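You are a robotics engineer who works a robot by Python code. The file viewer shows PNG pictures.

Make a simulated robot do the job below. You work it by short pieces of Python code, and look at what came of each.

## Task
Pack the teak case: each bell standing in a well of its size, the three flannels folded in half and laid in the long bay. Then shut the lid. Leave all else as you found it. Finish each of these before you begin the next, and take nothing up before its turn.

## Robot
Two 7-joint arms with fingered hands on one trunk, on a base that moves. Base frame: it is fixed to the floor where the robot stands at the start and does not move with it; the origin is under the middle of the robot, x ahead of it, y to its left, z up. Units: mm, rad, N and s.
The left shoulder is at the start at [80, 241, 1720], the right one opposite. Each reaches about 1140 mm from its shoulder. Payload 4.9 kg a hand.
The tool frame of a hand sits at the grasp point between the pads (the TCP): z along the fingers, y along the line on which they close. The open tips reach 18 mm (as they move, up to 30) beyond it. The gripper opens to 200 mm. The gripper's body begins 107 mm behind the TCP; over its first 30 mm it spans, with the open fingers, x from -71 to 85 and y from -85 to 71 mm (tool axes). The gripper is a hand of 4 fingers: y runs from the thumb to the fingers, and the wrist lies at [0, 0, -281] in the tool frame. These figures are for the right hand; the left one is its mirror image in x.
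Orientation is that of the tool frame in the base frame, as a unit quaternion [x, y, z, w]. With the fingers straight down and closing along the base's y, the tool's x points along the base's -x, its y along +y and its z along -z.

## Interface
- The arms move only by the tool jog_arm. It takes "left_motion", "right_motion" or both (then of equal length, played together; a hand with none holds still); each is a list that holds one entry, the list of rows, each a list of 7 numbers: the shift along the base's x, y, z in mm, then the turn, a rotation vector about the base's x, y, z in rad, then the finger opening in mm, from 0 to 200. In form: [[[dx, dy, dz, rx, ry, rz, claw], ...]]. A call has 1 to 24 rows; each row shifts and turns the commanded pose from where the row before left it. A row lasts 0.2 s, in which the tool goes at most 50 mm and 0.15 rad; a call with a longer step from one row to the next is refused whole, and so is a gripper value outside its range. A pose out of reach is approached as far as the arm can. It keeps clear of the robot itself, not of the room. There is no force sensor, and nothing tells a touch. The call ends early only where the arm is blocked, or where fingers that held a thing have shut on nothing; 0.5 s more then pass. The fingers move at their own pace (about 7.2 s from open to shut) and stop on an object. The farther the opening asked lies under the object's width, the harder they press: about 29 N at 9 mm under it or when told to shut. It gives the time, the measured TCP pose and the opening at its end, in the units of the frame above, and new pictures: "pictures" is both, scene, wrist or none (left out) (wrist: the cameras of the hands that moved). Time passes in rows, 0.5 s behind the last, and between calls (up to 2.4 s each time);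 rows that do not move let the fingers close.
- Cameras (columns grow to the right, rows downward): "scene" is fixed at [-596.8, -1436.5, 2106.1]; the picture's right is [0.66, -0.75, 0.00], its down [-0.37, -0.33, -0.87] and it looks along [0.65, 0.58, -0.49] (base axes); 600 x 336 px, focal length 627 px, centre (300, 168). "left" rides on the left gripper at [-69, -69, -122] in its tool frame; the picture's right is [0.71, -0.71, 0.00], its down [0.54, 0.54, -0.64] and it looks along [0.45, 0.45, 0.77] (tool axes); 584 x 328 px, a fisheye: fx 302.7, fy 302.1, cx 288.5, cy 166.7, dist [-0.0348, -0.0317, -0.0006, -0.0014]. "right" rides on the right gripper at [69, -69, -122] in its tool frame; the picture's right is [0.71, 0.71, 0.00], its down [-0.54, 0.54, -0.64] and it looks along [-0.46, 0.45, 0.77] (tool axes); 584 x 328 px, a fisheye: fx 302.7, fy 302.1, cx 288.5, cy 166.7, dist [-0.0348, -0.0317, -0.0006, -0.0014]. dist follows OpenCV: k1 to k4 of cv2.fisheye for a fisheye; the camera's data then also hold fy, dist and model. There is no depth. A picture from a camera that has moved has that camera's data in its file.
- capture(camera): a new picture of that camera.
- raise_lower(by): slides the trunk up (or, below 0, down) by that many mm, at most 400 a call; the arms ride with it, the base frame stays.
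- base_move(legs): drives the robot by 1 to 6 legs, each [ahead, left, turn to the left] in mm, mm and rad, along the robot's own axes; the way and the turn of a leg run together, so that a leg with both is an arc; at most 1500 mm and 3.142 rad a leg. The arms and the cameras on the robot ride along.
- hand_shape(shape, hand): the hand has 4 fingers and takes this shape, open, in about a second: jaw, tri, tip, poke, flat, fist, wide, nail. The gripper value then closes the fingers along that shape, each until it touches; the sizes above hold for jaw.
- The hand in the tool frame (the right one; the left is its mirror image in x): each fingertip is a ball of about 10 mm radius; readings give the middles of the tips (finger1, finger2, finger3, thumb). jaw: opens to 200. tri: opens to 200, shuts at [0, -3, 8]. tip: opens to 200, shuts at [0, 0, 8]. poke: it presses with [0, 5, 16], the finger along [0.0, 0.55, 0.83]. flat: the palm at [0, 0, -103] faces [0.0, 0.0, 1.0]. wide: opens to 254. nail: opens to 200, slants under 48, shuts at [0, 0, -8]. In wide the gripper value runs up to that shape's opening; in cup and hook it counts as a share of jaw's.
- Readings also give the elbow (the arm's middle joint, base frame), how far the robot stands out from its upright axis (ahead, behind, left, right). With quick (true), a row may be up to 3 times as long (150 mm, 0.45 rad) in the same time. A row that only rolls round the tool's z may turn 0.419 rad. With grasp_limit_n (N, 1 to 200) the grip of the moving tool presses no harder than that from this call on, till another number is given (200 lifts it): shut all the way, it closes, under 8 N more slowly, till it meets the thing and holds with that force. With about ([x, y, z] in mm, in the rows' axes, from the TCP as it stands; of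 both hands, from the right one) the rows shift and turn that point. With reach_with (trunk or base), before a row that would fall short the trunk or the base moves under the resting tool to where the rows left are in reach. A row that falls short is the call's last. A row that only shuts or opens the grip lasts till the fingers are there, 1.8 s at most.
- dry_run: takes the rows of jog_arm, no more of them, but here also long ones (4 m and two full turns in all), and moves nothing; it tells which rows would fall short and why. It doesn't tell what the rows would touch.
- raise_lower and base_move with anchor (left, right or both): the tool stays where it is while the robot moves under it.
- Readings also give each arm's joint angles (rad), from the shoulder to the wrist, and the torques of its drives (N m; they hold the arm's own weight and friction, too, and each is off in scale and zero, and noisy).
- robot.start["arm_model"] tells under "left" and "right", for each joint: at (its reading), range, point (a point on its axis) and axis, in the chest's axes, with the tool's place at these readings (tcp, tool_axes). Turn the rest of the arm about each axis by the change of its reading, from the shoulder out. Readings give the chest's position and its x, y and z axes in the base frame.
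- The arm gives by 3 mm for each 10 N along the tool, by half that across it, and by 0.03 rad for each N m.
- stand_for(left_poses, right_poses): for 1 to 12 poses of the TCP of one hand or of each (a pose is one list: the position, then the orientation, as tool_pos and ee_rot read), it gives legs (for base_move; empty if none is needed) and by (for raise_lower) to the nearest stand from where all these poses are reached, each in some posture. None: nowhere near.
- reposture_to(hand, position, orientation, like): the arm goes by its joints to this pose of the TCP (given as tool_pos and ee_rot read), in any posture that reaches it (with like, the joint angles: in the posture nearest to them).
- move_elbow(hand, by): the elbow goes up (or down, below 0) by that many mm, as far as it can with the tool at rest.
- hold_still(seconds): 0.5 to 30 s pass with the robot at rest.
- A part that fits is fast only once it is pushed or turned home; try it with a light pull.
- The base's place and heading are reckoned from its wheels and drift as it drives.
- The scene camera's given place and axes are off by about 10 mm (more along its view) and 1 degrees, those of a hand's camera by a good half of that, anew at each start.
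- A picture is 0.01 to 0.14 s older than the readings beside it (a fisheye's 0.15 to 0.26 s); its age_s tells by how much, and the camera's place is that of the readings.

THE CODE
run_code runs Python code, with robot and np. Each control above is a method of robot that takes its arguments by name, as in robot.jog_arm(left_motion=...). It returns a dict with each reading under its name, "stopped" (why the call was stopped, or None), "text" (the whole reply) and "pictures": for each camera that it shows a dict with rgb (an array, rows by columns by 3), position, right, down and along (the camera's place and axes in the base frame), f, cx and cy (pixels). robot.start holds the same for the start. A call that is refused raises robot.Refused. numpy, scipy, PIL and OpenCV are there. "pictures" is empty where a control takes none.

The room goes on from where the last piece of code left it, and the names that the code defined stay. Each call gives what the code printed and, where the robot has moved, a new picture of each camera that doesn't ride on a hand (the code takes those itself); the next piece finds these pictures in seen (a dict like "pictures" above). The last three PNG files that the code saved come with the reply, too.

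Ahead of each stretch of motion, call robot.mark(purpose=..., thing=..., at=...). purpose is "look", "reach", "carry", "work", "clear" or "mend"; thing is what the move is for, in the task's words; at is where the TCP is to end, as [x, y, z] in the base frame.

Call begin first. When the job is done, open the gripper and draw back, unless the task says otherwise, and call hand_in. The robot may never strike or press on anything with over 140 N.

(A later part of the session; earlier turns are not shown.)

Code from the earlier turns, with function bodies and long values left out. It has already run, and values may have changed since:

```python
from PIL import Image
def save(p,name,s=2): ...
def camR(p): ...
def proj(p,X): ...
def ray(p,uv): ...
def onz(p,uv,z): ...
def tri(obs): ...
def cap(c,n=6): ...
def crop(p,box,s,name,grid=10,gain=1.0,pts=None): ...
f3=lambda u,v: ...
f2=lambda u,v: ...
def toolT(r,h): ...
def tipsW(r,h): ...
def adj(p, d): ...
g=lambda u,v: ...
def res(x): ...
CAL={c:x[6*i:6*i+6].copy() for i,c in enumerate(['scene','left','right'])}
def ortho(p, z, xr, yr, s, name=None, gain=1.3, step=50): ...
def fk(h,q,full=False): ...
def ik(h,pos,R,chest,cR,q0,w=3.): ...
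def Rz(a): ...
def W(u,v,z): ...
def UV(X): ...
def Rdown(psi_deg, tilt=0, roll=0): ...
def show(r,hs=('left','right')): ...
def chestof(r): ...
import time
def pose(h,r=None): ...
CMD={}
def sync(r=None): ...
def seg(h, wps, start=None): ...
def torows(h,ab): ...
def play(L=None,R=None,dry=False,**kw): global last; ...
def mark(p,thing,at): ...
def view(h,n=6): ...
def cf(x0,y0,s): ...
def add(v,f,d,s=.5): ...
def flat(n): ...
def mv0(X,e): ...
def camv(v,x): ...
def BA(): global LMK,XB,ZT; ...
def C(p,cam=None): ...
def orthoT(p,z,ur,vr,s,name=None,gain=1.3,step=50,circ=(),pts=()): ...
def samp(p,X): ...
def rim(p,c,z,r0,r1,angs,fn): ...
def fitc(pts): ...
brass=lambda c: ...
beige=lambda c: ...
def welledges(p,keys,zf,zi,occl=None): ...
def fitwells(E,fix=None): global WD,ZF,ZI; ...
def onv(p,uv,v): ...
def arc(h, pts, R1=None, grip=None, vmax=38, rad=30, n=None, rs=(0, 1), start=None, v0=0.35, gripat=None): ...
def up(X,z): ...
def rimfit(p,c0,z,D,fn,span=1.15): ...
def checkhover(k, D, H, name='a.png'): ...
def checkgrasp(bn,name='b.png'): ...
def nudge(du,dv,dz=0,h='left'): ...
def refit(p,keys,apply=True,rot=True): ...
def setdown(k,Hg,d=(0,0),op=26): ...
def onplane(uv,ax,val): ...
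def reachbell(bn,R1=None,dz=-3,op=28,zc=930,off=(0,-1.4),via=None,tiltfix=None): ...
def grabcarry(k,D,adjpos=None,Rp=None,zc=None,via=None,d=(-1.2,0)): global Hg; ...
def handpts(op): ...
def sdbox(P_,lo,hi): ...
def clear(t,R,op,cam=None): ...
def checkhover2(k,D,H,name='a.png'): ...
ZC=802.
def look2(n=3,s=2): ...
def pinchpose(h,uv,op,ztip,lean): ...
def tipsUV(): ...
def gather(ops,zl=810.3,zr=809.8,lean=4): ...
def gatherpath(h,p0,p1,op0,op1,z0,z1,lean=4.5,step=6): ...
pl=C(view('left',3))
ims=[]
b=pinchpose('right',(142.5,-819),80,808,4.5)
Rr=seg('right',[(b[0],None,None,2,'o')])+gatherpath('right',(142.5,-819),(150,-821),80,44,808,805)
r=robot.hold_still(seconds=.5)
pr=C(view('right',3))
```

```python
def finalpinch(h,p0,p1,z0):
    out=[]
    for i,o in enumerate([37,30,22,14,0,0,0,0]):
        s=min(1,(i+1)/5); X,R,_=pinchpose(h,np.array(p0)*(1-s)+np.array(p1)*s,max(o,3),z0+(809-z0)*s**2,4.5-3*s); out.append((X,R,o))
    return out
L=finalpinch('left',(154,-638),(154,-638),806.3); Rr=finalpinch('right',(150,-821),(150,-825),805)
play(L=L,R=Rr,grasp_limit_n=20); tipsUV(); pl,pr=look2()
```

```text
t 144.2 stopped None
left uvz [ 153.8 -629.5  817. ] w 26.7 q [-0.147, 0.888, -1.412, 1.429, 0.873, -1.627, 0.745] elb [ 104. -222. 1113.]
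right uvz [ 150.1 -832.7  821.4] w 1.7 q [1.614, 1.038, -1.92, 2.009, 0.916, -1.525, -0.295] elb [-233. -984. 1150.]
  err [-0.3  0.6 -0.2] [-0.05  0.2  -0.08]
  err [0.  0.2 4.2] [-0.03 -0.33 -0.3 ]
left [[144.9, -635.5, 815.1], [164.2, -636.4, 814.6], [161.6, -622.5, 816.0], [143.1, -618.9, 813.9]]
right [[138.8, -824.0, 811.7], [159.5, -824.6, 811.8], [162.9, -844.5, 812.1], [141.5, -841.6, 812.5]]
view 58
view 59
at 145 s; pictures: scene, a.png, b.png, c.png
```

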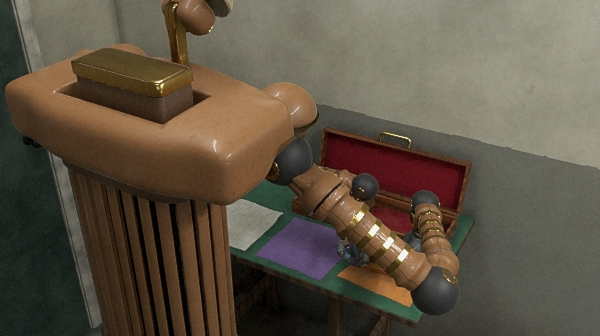

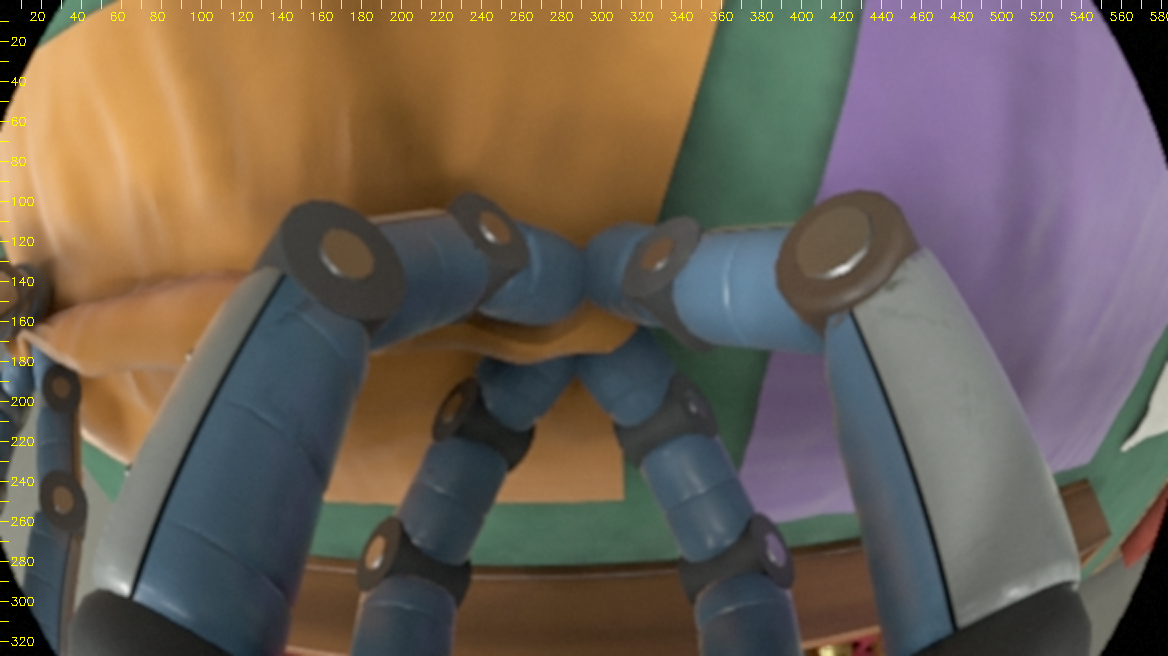

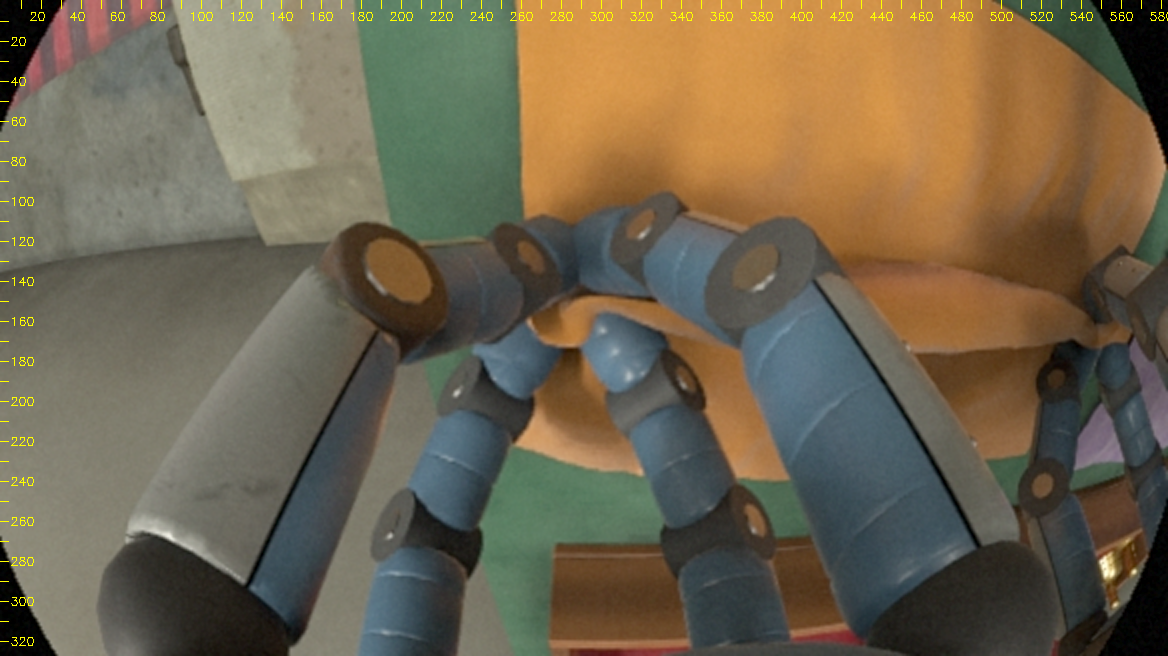

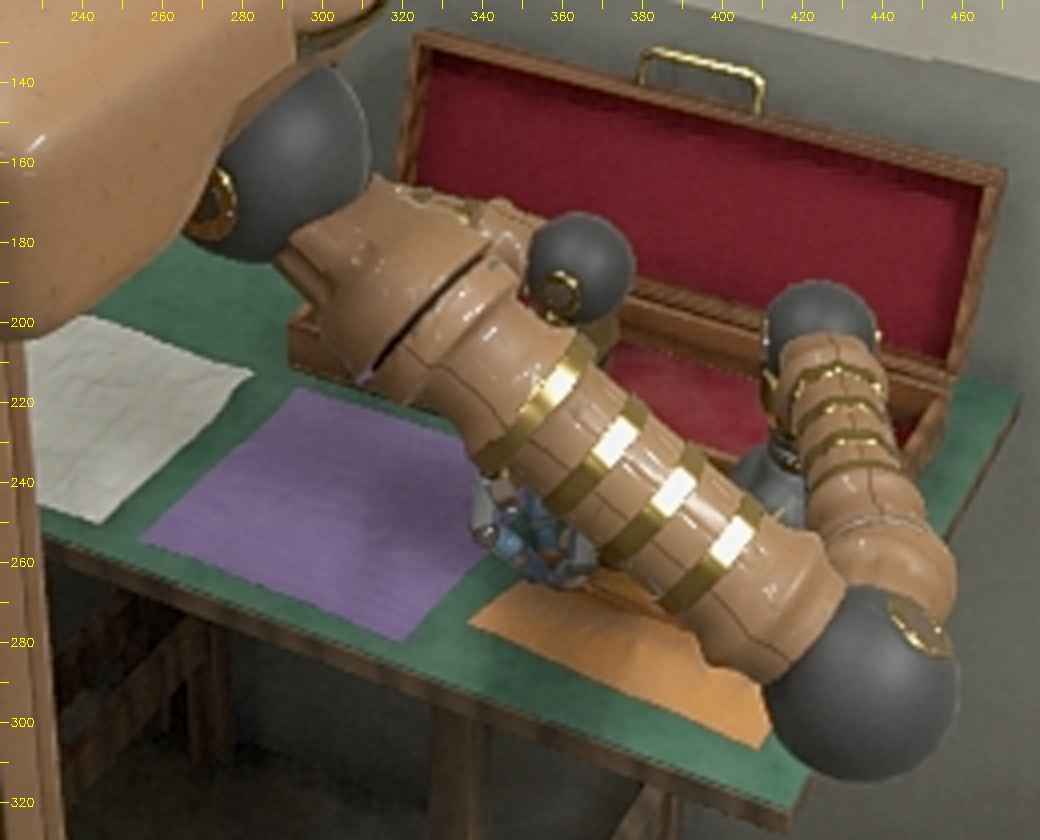

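```python
L=seg('left',[(nudge(0,0,4),None,0,2),(nudge(0,0,60),None,0,5,'io')]); Rr=seg('right',[(nudge(0,0,4,'right'),None,0,2),(nudge(0,0,60,'right'),None,0,5,'io')])
mark('work','orange flannel',Rr[-1][0])
play(L=L,R=Rr); tipsUV(); pl,pr=look2()
```

```text
t 146.6 stopped None
left uvz [ 153.9 -629.3  877.3] w 23.4 q [-0.136, 0.939, -1.375, 1.522, 0.925, -1.723, 0.787] elb [ 120. -221. 1132.]
right uvz [ 149.2 -832.9  877.6] w 1.7 q [1.609, 1.086, -1.838, 2.089, 0.998, -1.611, -0.267] elb [-232. -996. 1171.]
  err [-0.3  0.8  0.1] [-0.05  0.2  -0.08]
  err [-0.8 -0.1  0.4] [ 0.1   0.11 -0.2 ]
left [[145.2, -635.6, 874.9], [163.6, -636.1, 874.1], [162.6, -622.1, 874.3], [142.9, -617.9, 873.3]]
right [[139.5, -826.1, 869.4], [159.8, -826.1, 868.3], [160.8, -842.5, 868.3], [143.4, -839.7, 869.7]]
view 60
view 61
at 147 s; pictures: scene, a.png, b.png, c.png
```

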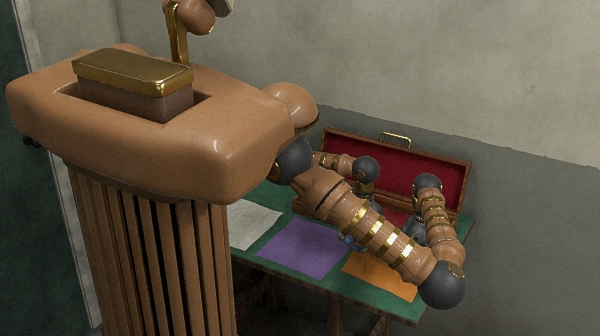

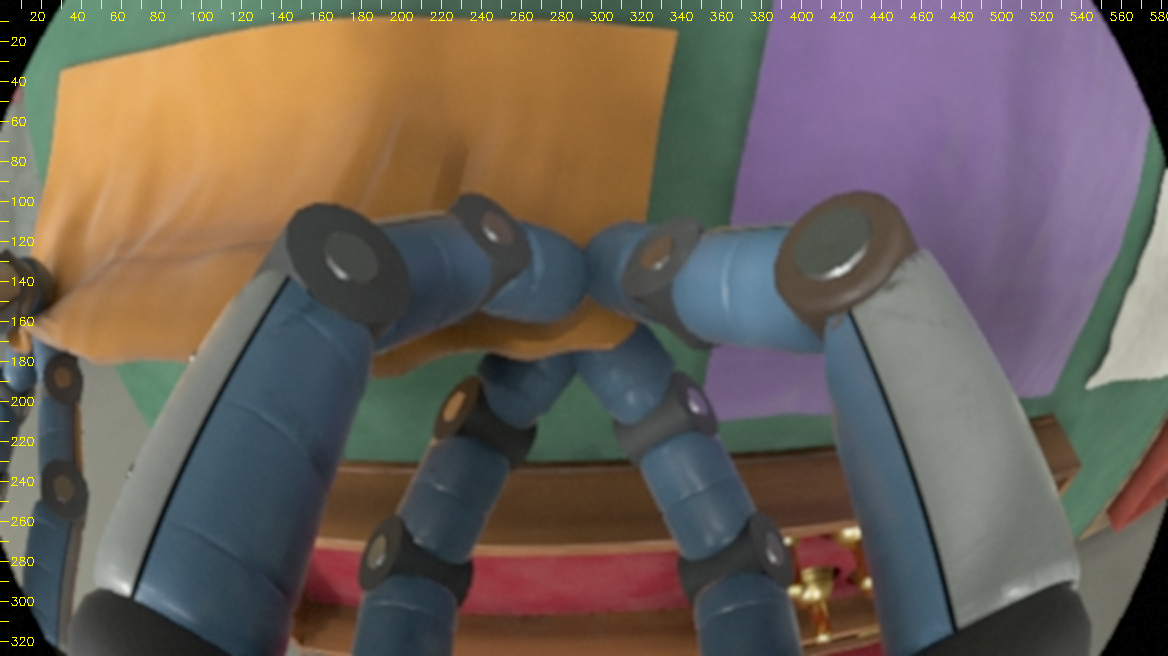

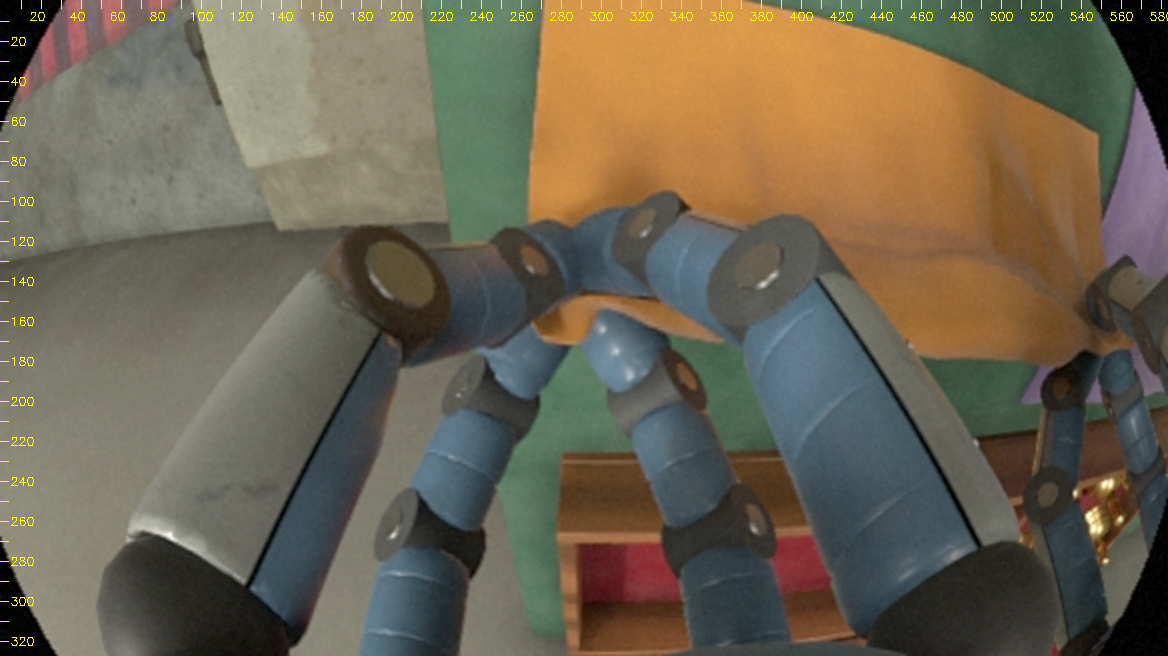

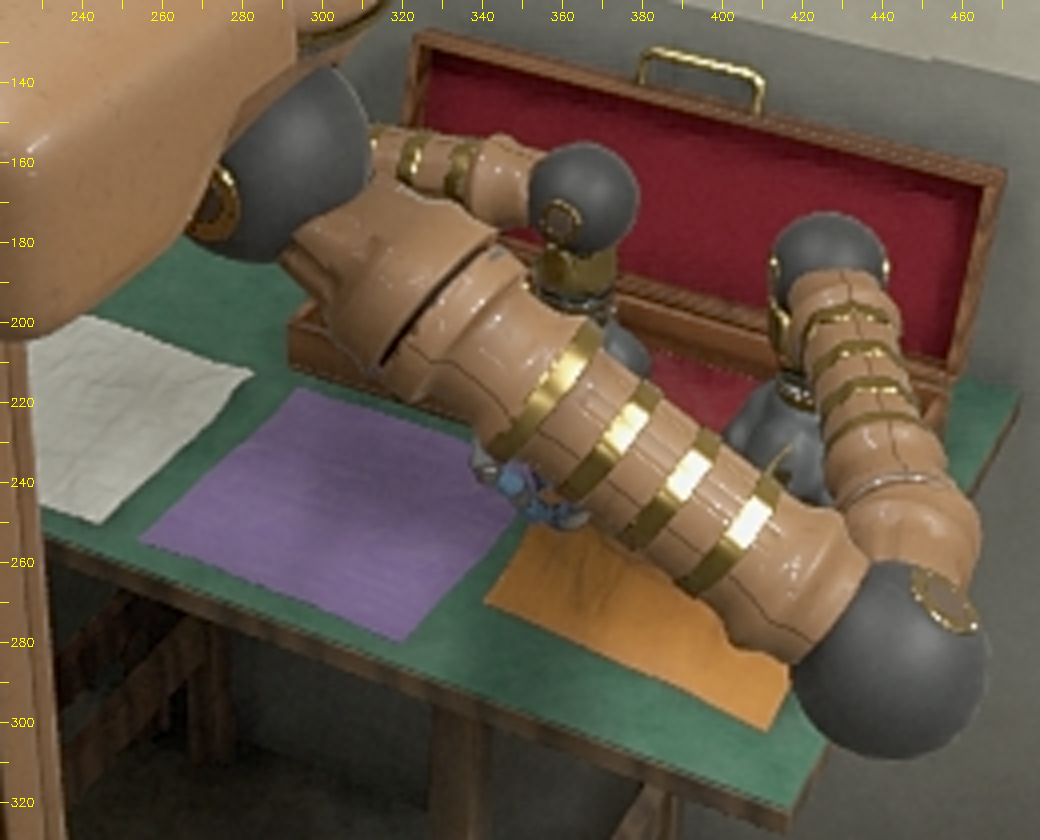

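```python
def layp(h,u,v,z,tilt,lean):
    sg=1 if h=='left' else -1; R=Rdown(-45*sg,tilt,lean*sg); return W(u,v,z)-8*R[:,2],R
for u,z,tilt,lean in [(440,828,20,1.5),(440,838,15,1.5),(440,838,15,6),(440,845,15,4),(440,845,10,1.5),(436,835,12,6),(440,840,20,5)]:
    o=[]
    for h,v in (('left',-588),('right',-790)):
        X,R=layp(h,u,v,z,tilt,lean)
        for op in (6,28,46): c=clear(X,R,op,h); k=min(c,key=c.get); o.append((k,c[k]))
    print(u,z,tilt,lean,o)
X,R=layp('left',440,-588,838,15,6); X2,R2=layp('right',440,-790,838,15,6)
print(robot.dry_run(left_motion=[torows('left',[(X,R,0)])],right_motion=[torows('right',[(X2,R2,0)])])['text'])
```

```text
440 828 20 1.5 [('div', 0.8), ('div', -4.5), ('div', -8.5), ('right', -3.0), ('right', -8.4), ('right', -12.8)]
440 838 15 1.5 [('div', 7.5), ('div', 1.2), ('div', -4.3), ('right', 3.1), ('right', -2.6), ('right', -6.9)]
440 838 15 6 [('div', 9.8), ('div', 3.2), ('div', -2.1), ('right', 6.0), ('right', 0.2), ('right', -5.2)]
440 845 15 4 [('div', 11.7), ('div', 5.5), ('div', 0.9), ('right', 7.7), ('right', 1.2), ('right', -4.0)]
440 845 10 1.5 [('div', 11.8), ('div', 6.0), ('div', 1.8), ('right', 7.6), ('right', 1.3), ('right', -3.3)]
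436 835 12 6 [('div', 9.4), ('div', 2.8), ('div', -2.5), ('right', 5.4), ('right', -0.0), ('right', -5.2)]
440 840 20 5 [('div', 9.2), ('div', 2.4), ('div', -3.1), ('right', 4.8), ('right', -1.1), ('right', -5.6)]
every row is in reach
left fingertips at the last pose, as now bent (base frame): [[966.0, -423.0, 840.0], [984.0, -420.0, 845.0], [979.0, -407.0, 846.0], [960.0, -406.0, 840.0]]
right fingertips at the last pose, as now bent (base frame): [[1003.0, -608.0, 835.0], [1022.0, -604.0, 839.0], [1027.0, -621.0, 841.0], [1009.0, -621.0, 837.0]]
at 147 s; pictures: scene
```

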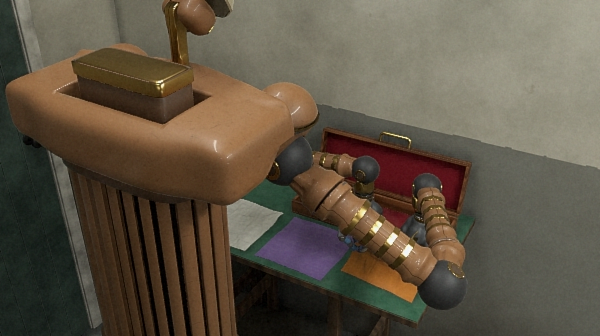

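```python
def tipc(h): t,R,_=CMD[h]; return UV(t+8*R[:,2])
def both(ptsL,ptsR,tilt,lean,n,grip=None,rad=30,v0=.35,rs=(0,1)):
    out=[]
    for h,pts in (('left',ptsL),('right',ptsR)):
        Q=[layp(h,*p,tilt,lean) for p in pts]
        out.append(arc(h,[q[0] for q in Q],R1=Q[-1][1],n=n,grip=grip,rad=rad,v0=v0,rs=rs))
    return out
print(tipc('left'),tipc('right'))
L,Rr=both([(154,-629,922),(270,-589,922),(335,-589,912)],[(151,-832,922),(272,-790,922),(337,-790,912)],4,2,14)
mark('carry','orange flannel',layp('right',440,-788,845,4,4)[0])
play(L=L,R=Rr); tipsUV(); pl,pr=look2()
```

```text
[ 154.    -629.871  869.213] [ 150.    -833.129  869.213]
t 150.0 stopped None
left uvz [ 334.8 -588.8  919.6] w 23.4 q [-0.094, 1.086, -1.299, 1.253, 0.946, -1.658, 0.487] elb [ 158. -208. 1192.]
right uvz [ 335.6 -789.3  920. ] w 1.7 q [1.168, 1.115, -1.583, 1.758, 1.051, -1.599, -0.232] elb [ -60. -962. 1193.]
  err [ 0.3  0.5 -0.4] [-0.2   0.21 -0.15]
  err [-0.9  0.3  0. ] [ 0.01  0.12 -0.13]
left [[326.4, -595.1, 916.5], [344.8, -595.7, 917.0], [343.7, -581.6, 917.2], [324.2, -577.4, 915.0]]
right [[326.5, -782.6, 911.0], [346.8, -782.6, 911.4], [347.8, -798.9, 911.6], [330.4, -796.2, 911.8]]
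view 62
view 63
at 150 s; pictures: scene, a.png, b.png, c.png
```

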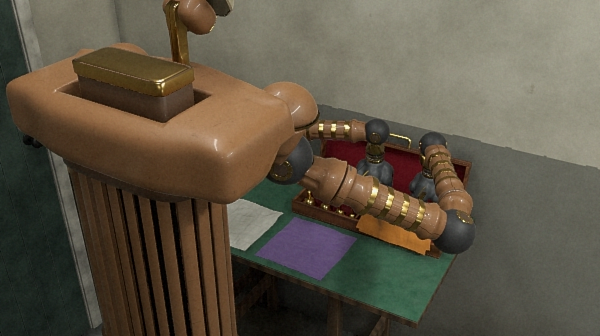

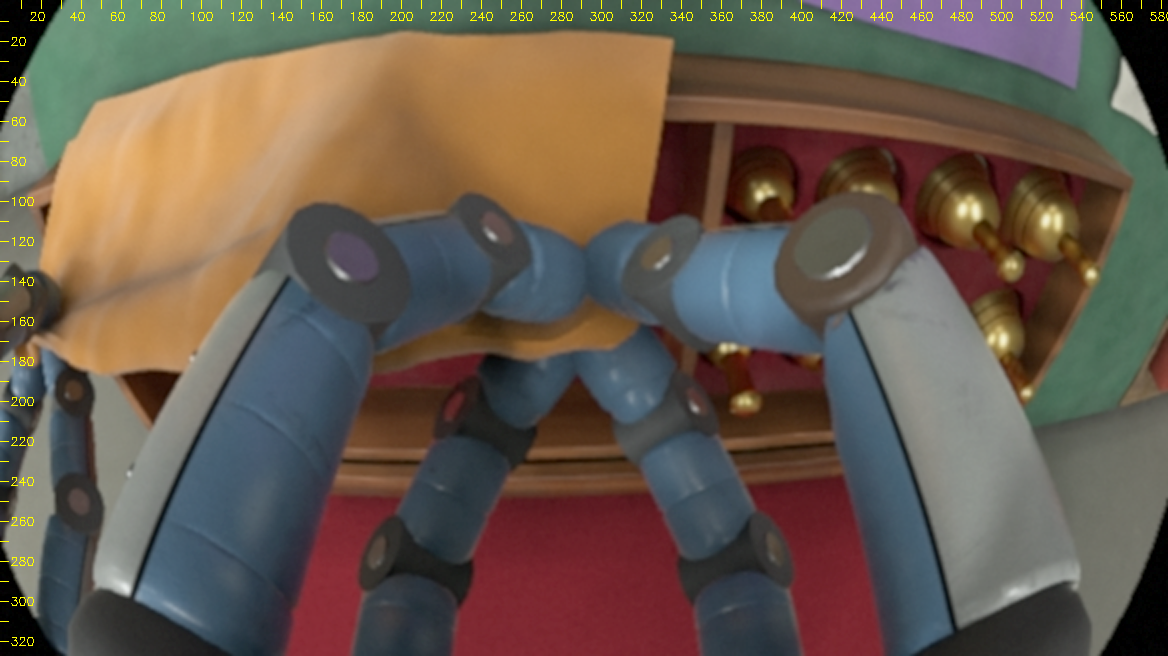

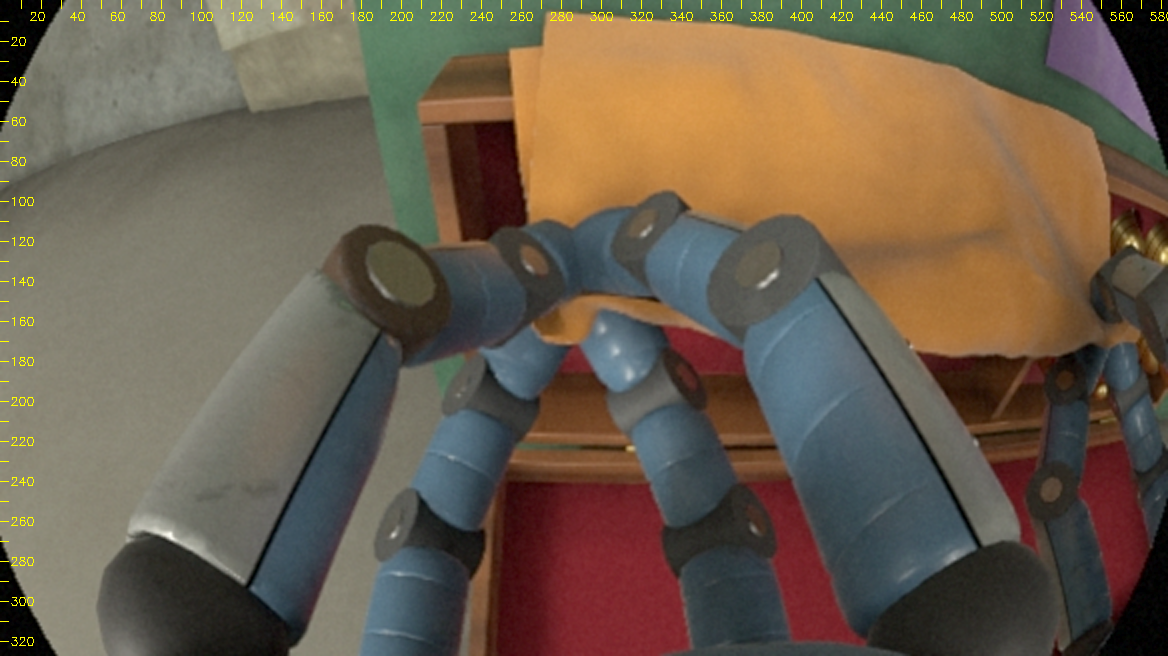

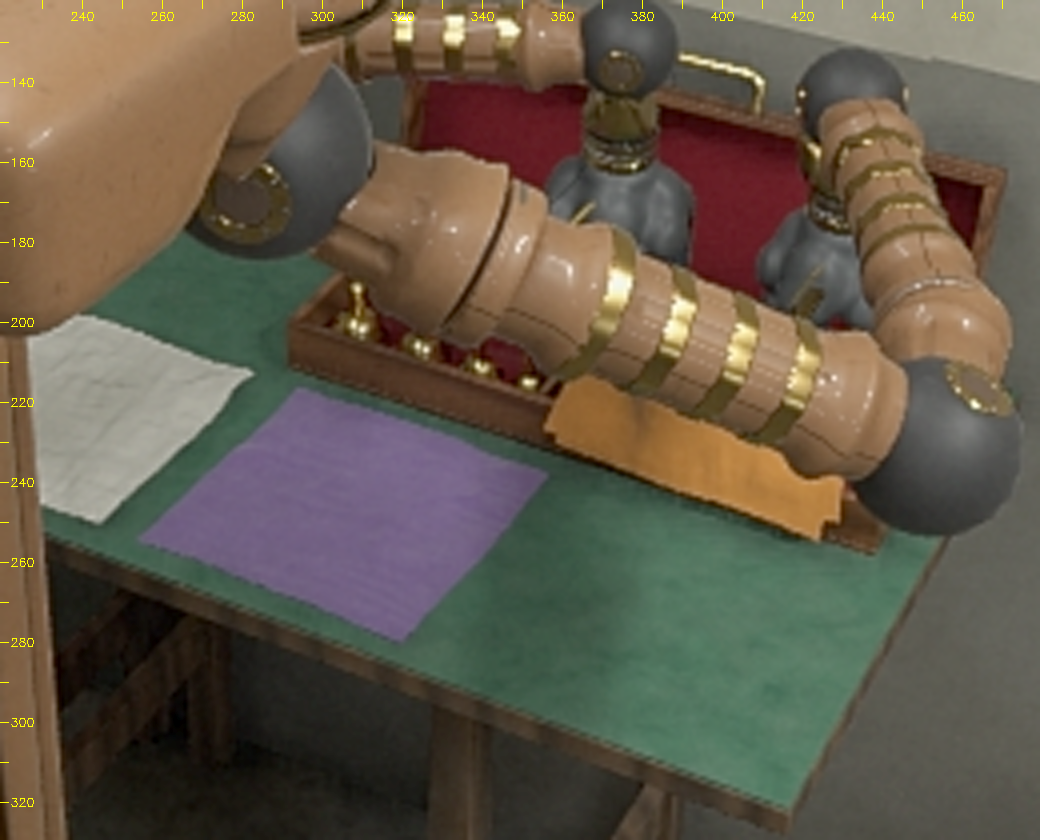

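```python
L,Rr=both([(380,-590,897),(418,-591,874),(438,-591,844)],[(382,-790,897),(420,-790,874),(440,-789,846)],4,4,10,v0=.5)
print([min(clear(X,R,20,'left').values()) for X,R,_ in L],[min(clear(X,R,10,'right').values()) for X,R,_ in Rr])
play(L=L,R=Rr); tipsUV(); pl,pr=look2()
```

```text
[51.7, 51.7, 53.9, 51.4, 45.6, 39.0, 31.5, 24.1, 15.1, 7.5] [53.6, 54.4, 52.0, 47.2, 41.5, 35.0, 27.6, 20.5, 14.4, 9.5]
t 153.3 stopped None
left uvz [ 437.9 -590.2  851.9] w 23.4 q [-0.344, 1.164, -1.243, 0.574, 0.984, -1.408, 0.148] elb [ 139. -307. 1226.]
right uvz [ 438.2 -788.   854. ] w 1.7 q [0.913, 1.101, -1.545, 1.351, 1.009, -1.452, -0.349] elb [  23. -901. 1189.]
  err [ 0.2  1.5 -0.1] [-0.11  0.13 -0.17]
  err [-1.3  0.1  0. ] [ 0.07 -0.23 -0.08]
left [[429.5, -596.3, 848.6], [447.9, -596.9, 849.1], [446.8, -582.8, 849.8], [427.3, -578.6, 847.6]]
right [[429.1, -781.7, 844.7], [449.4, -781.7, 845.2], [450.4, -798.0, 846.1], [433.0, -795.2, 846.0]]
view 64
view 65
at 153 s; pictures: scene, a.png, b.png, c.png
```

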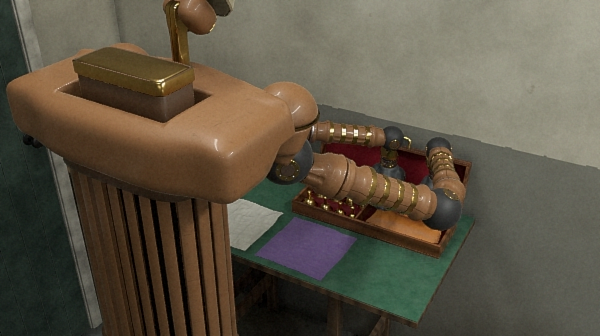

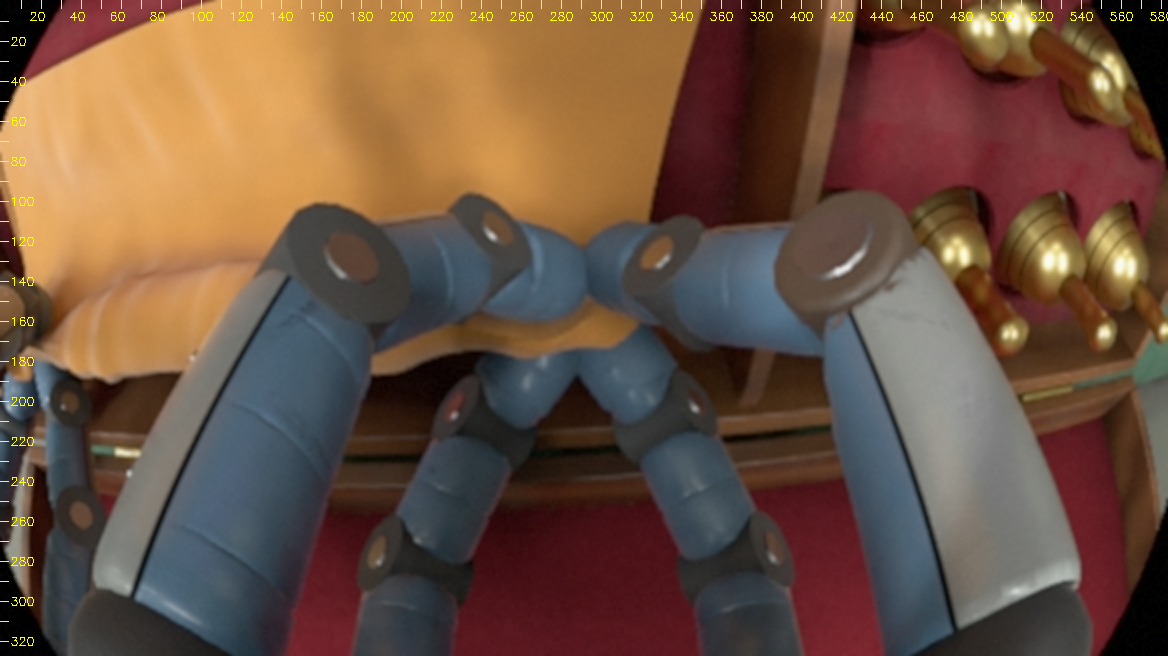

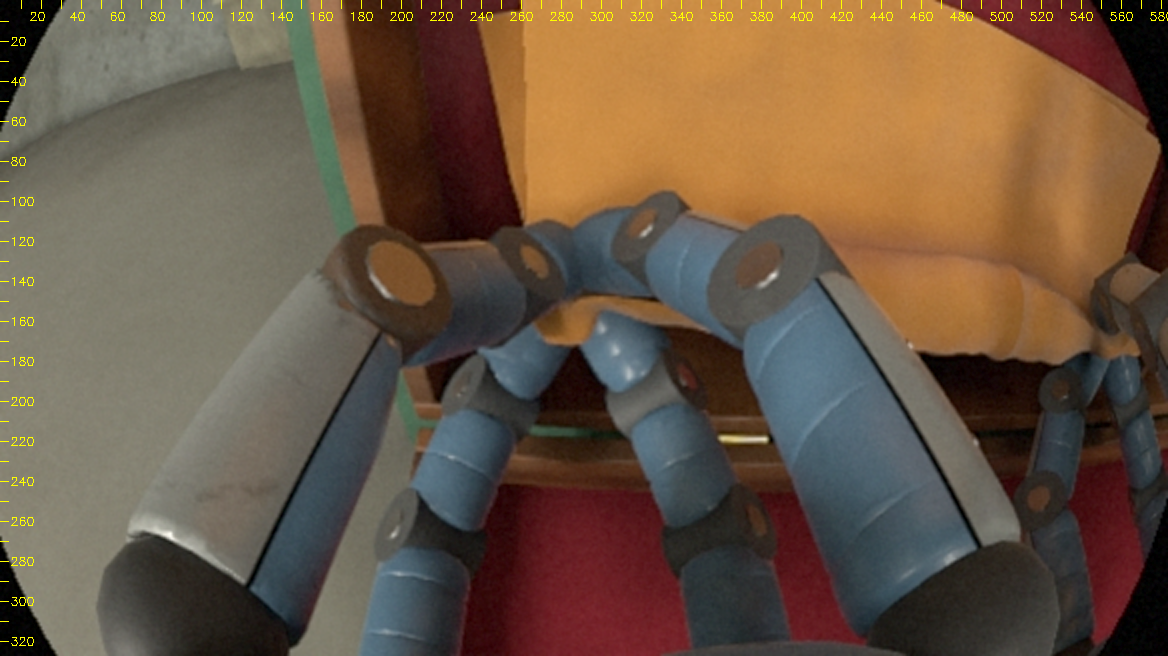

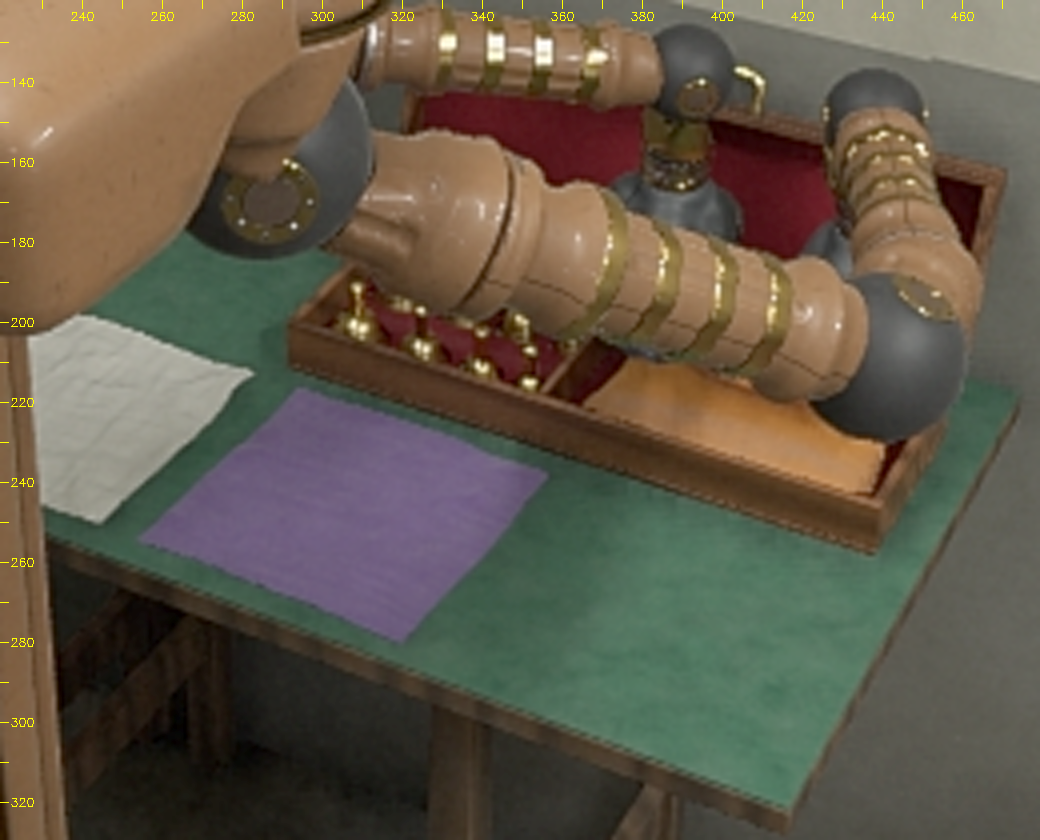

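```python
mark('clear','orange flannel',nudge(-20,0,70,'right'))
L=seg('left',[(nudge(3,0,1),None,32,1),(None,None,32,3),(nudge(0,0,25),None,32,2,'i'),(nudge(-25,0,70),None,32,3,'o')])
Rr=seg('right',[(nudge(3,0,1,'right'),None,32,1),(None,None,32,3),(nudge(0,0,25,'right'),None,32,2,'i'),(nudge(-25,0,70,'right'),None,32,3,'o')])
play(L=L,R=Rr); tipsUV(); pl,pr=look2()
```

```text
t 156.2 stopped None
left uvz [ 412.5 -591.   921.8] w 32.0 q [-0.215, 1.185, -1.272, 0.899, 0.995, -1.574, 0.3] elb [ 163. -259. 1234.]
right uvz [ 413.7 -788.6  923.3] w 33.0 q [0.983, 1.161, -1.522, 1.52, 1.059, -1.567, -0.286] elb [   8. -929. 1214.]
  err [-0.   0.5 -0.2] [-0.17  0.23 -0.16]
  err [-0.7 -0.3 -0.7] [-0.16  0.2   0.04]
left [[395.1, -608.9, 911.4], [431.3, -608.5, 912.9], [431.3, -572.5, 916.7], [394.8, -572.4, 914.7]]
right [[395.9, -771.5, 913.3], [433.2, -770.8, 914.7], [432.4, -807.4, 918.4], [395.2, -807.8, 915.7]]
view 66
view 67
at 156 s; pictures: scene, a.png, b.png, c.png
```

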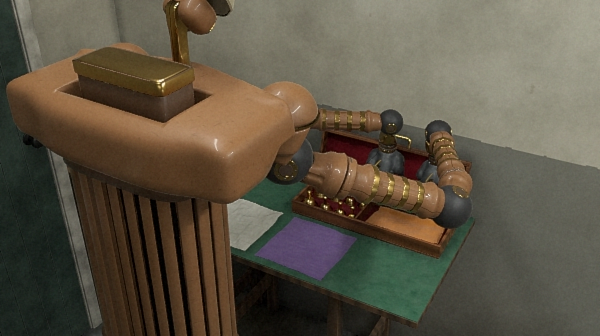

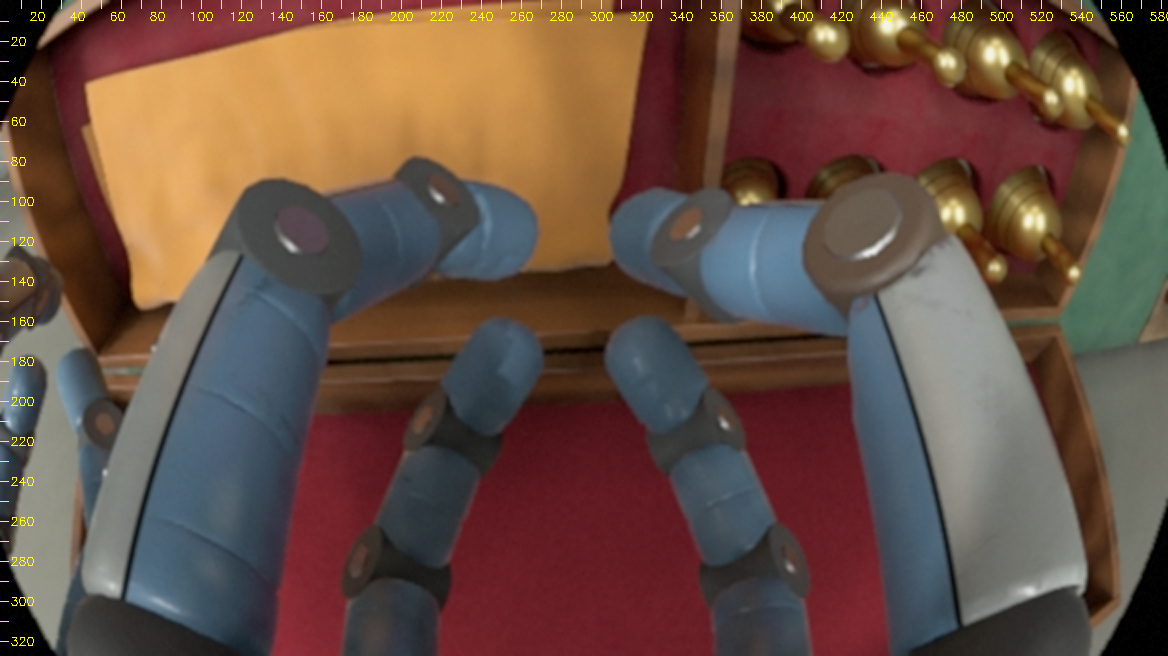

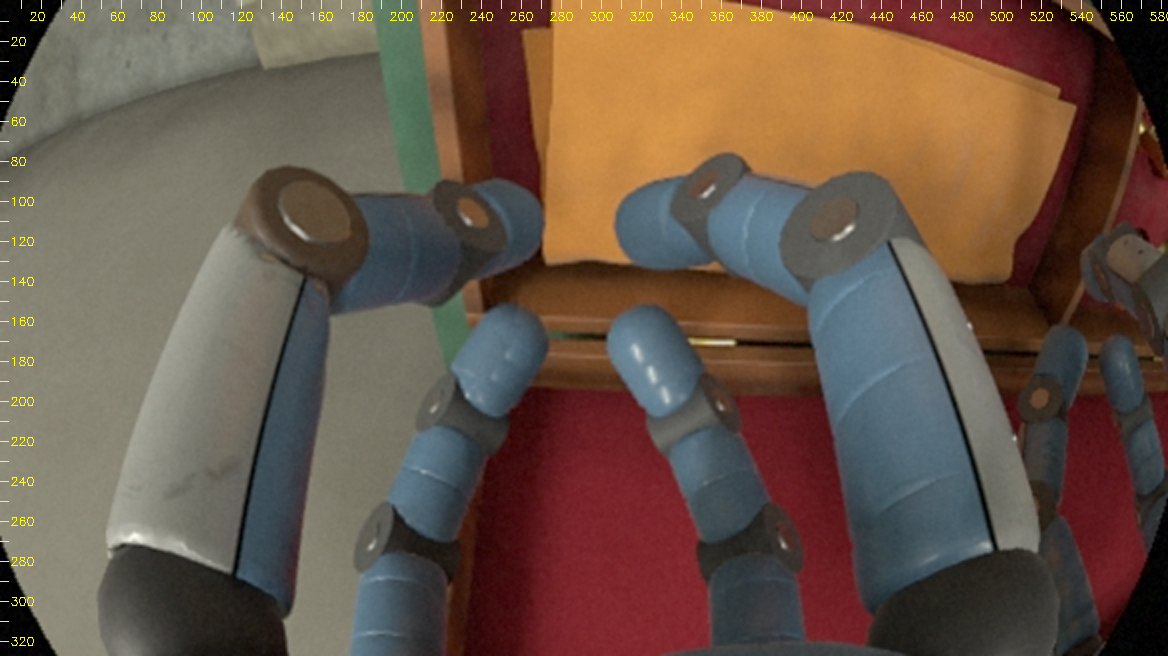

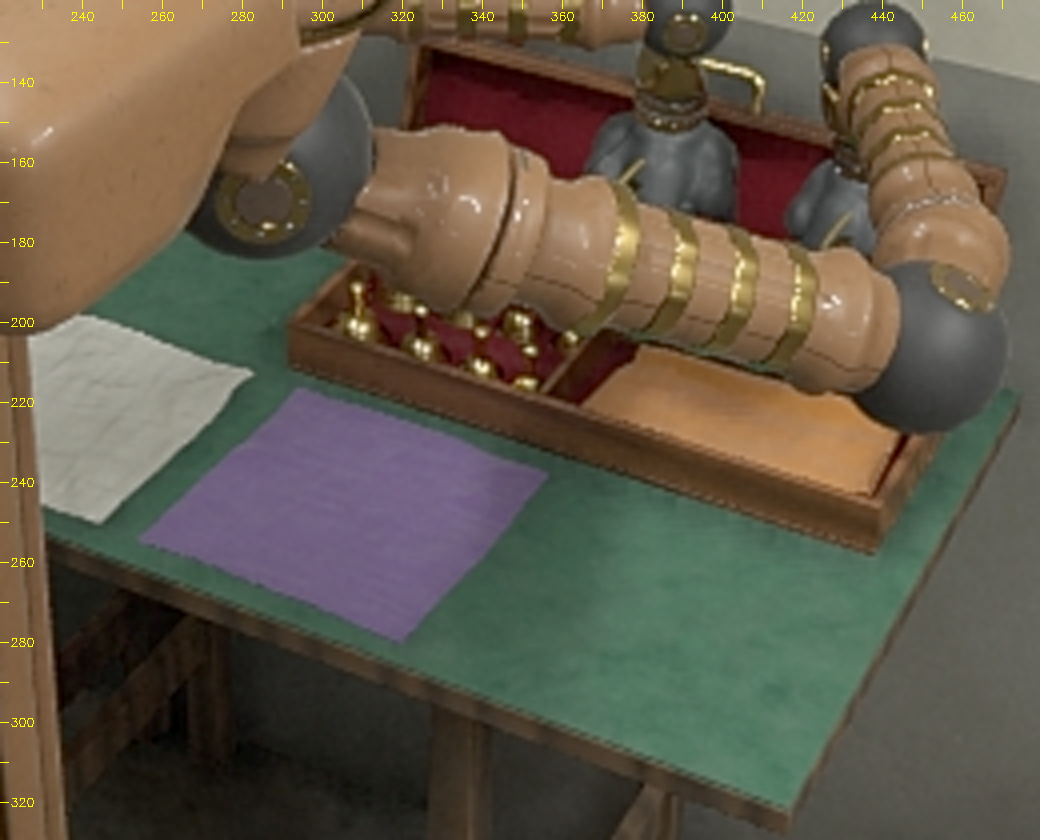

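```python
orthoT(pl,811,(300,510),(-860,-520),3.5,'a.png',gain=1.2,step=25)
orthoT(pr,811,(300,510),(-860,-520),3.5,'b.png',gain=1.2,step=25)
X,e=tri([(pl,f2(137,307)),(pr,f2(546,262))]); print('fold right end',UV(X),e)
X,e=tri([(pl,f2(85,84)),(adj(cap('scene'),CAL['scene']),(436,242))]); print(UV(X),e)
X,e=tri([(pl,f2(82,127)),(pr,f2(522,30))]); print('lower corner',UV(X),e)
```

```text
fold right end [ 474.839 -811.411  824.768] [array([0., 0.]), array([ 0., -0.])]
[ 355.894 -810.539  814.701] [array([-4.3,  7.9]), array([-1.9,  1.6])]
lower corner [ 373.17  -818.896  807.084] [array([-0., -0.]), array([-0.,  0.])]
at 156 s; pictures: a.png, b.png
```

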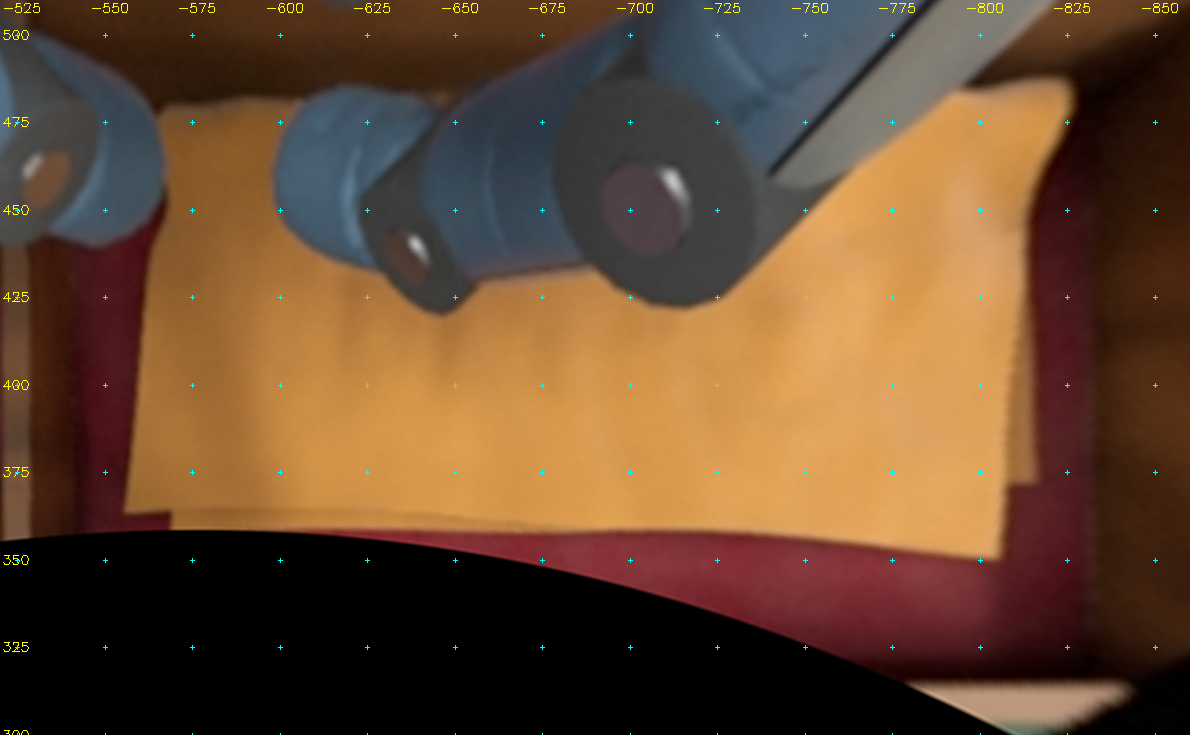

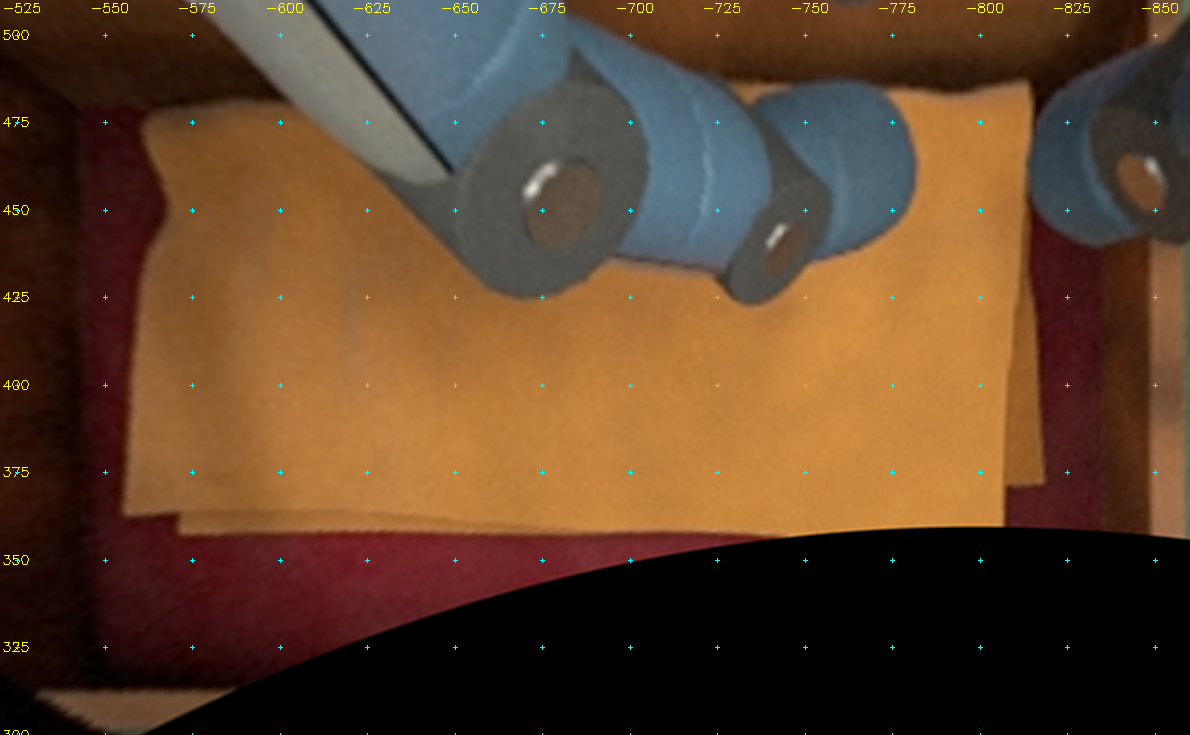

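```python
PL,PR=(153,-348),(148.5,-537)
a=pinchpose('left',PL,122,808.5,5); b=pinchpose('right',PR,122,808.2,5)
L=arc('left',[W(250,-440,925),a[0]+[0,0,60],a[0]+[0,0,22]],R1=a[1],grip=122,n=15,rad=60,gripat=.12)
Rr=arc('right',[W(250,-690,925),b[0]+[0,0,60],b[0]+[0,0,22]],R1=b[1],grip=122,n=15,rad=60,gripat=.12)
print([min(clear(X,R,g_,'left').values()) for X,R,g_ in L],[min(clear(X,R,g_,'right').values()) for X,R,g_ in Rr])
mark('reach','purple flannel',b[0])
play(L=L,R=Rr,grasp_limit_n=200); tipsUV()
def lookcloth(vl,vr,vs,n=3):
    time.sleep(.5); pl=C(view('left',n)); pr=C(view('right',n)); ims=[]
    for p,v_ in ((pl,vl),(pr,vr)):
        orthoT(p,ZC,(60,310),v_,3,'a.png',gain=1.2,step=25); ims.append(np.array(Image.open('a.png')))
    Image.fromarray(np.hstack(ims)).save('a.png')
    orthoT(adj(cap('scene',8),CAL['scene']),ZC,(-10,300),vs,3,'b.png',gain=1.2,step=25); return pl,pr
pl,pr=lookcloth((-450,-260),(-600,-430),(-600,-260))
```

```text
[63.9, 61.9, 50.7, 50.7, 56.1, 61.5, 56.2, 51.5, 50.3, 54.9, 63.4, 70.1, 74.6, 76.1, 75.4] [64.6, 68.5, 52.3, 51.9, 56.9, 66.1, 55.8, 50.7, 50.8, 57.3, 66.4, 73.6, 78.6, 80.6, 79.9]
t 160.2 stopped None
left uvz [ 153.3 -297.7  842.6] w 121.4 q [0.716, 1.026, -1.908, 2.079, 0.929, -1.662, 0.688] elb [  79.   87. 1146.]
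right uvz [ 147.6 -585.4  842.8] w 120.8 q [1.122, 0.984, -1.962, 2.175, 0.838, -1.703, 0.34] elb [ -63. -919. 1129.]
  err [ 0.1  1.1 -0.2] [-0.06 -0.07 -0.44]
  err [-1.1  0.7  0.3] [-0.22 -0.09 -0.09]
left [[103.6, -345.7, 830.5], [203.4, -347.4, 830.7], [204.4, -246.5, 838.8], [103.4, -245.9, 838.6]]
right [[98.6, -536.9, 829.7], [196.6, -537.0, 830.0], [196.9, -635.3, 839.2], [98.2, -635.0, 840.1]]
view 68
view 69
at 160 s; pictures: scene, a.png, b.png
```

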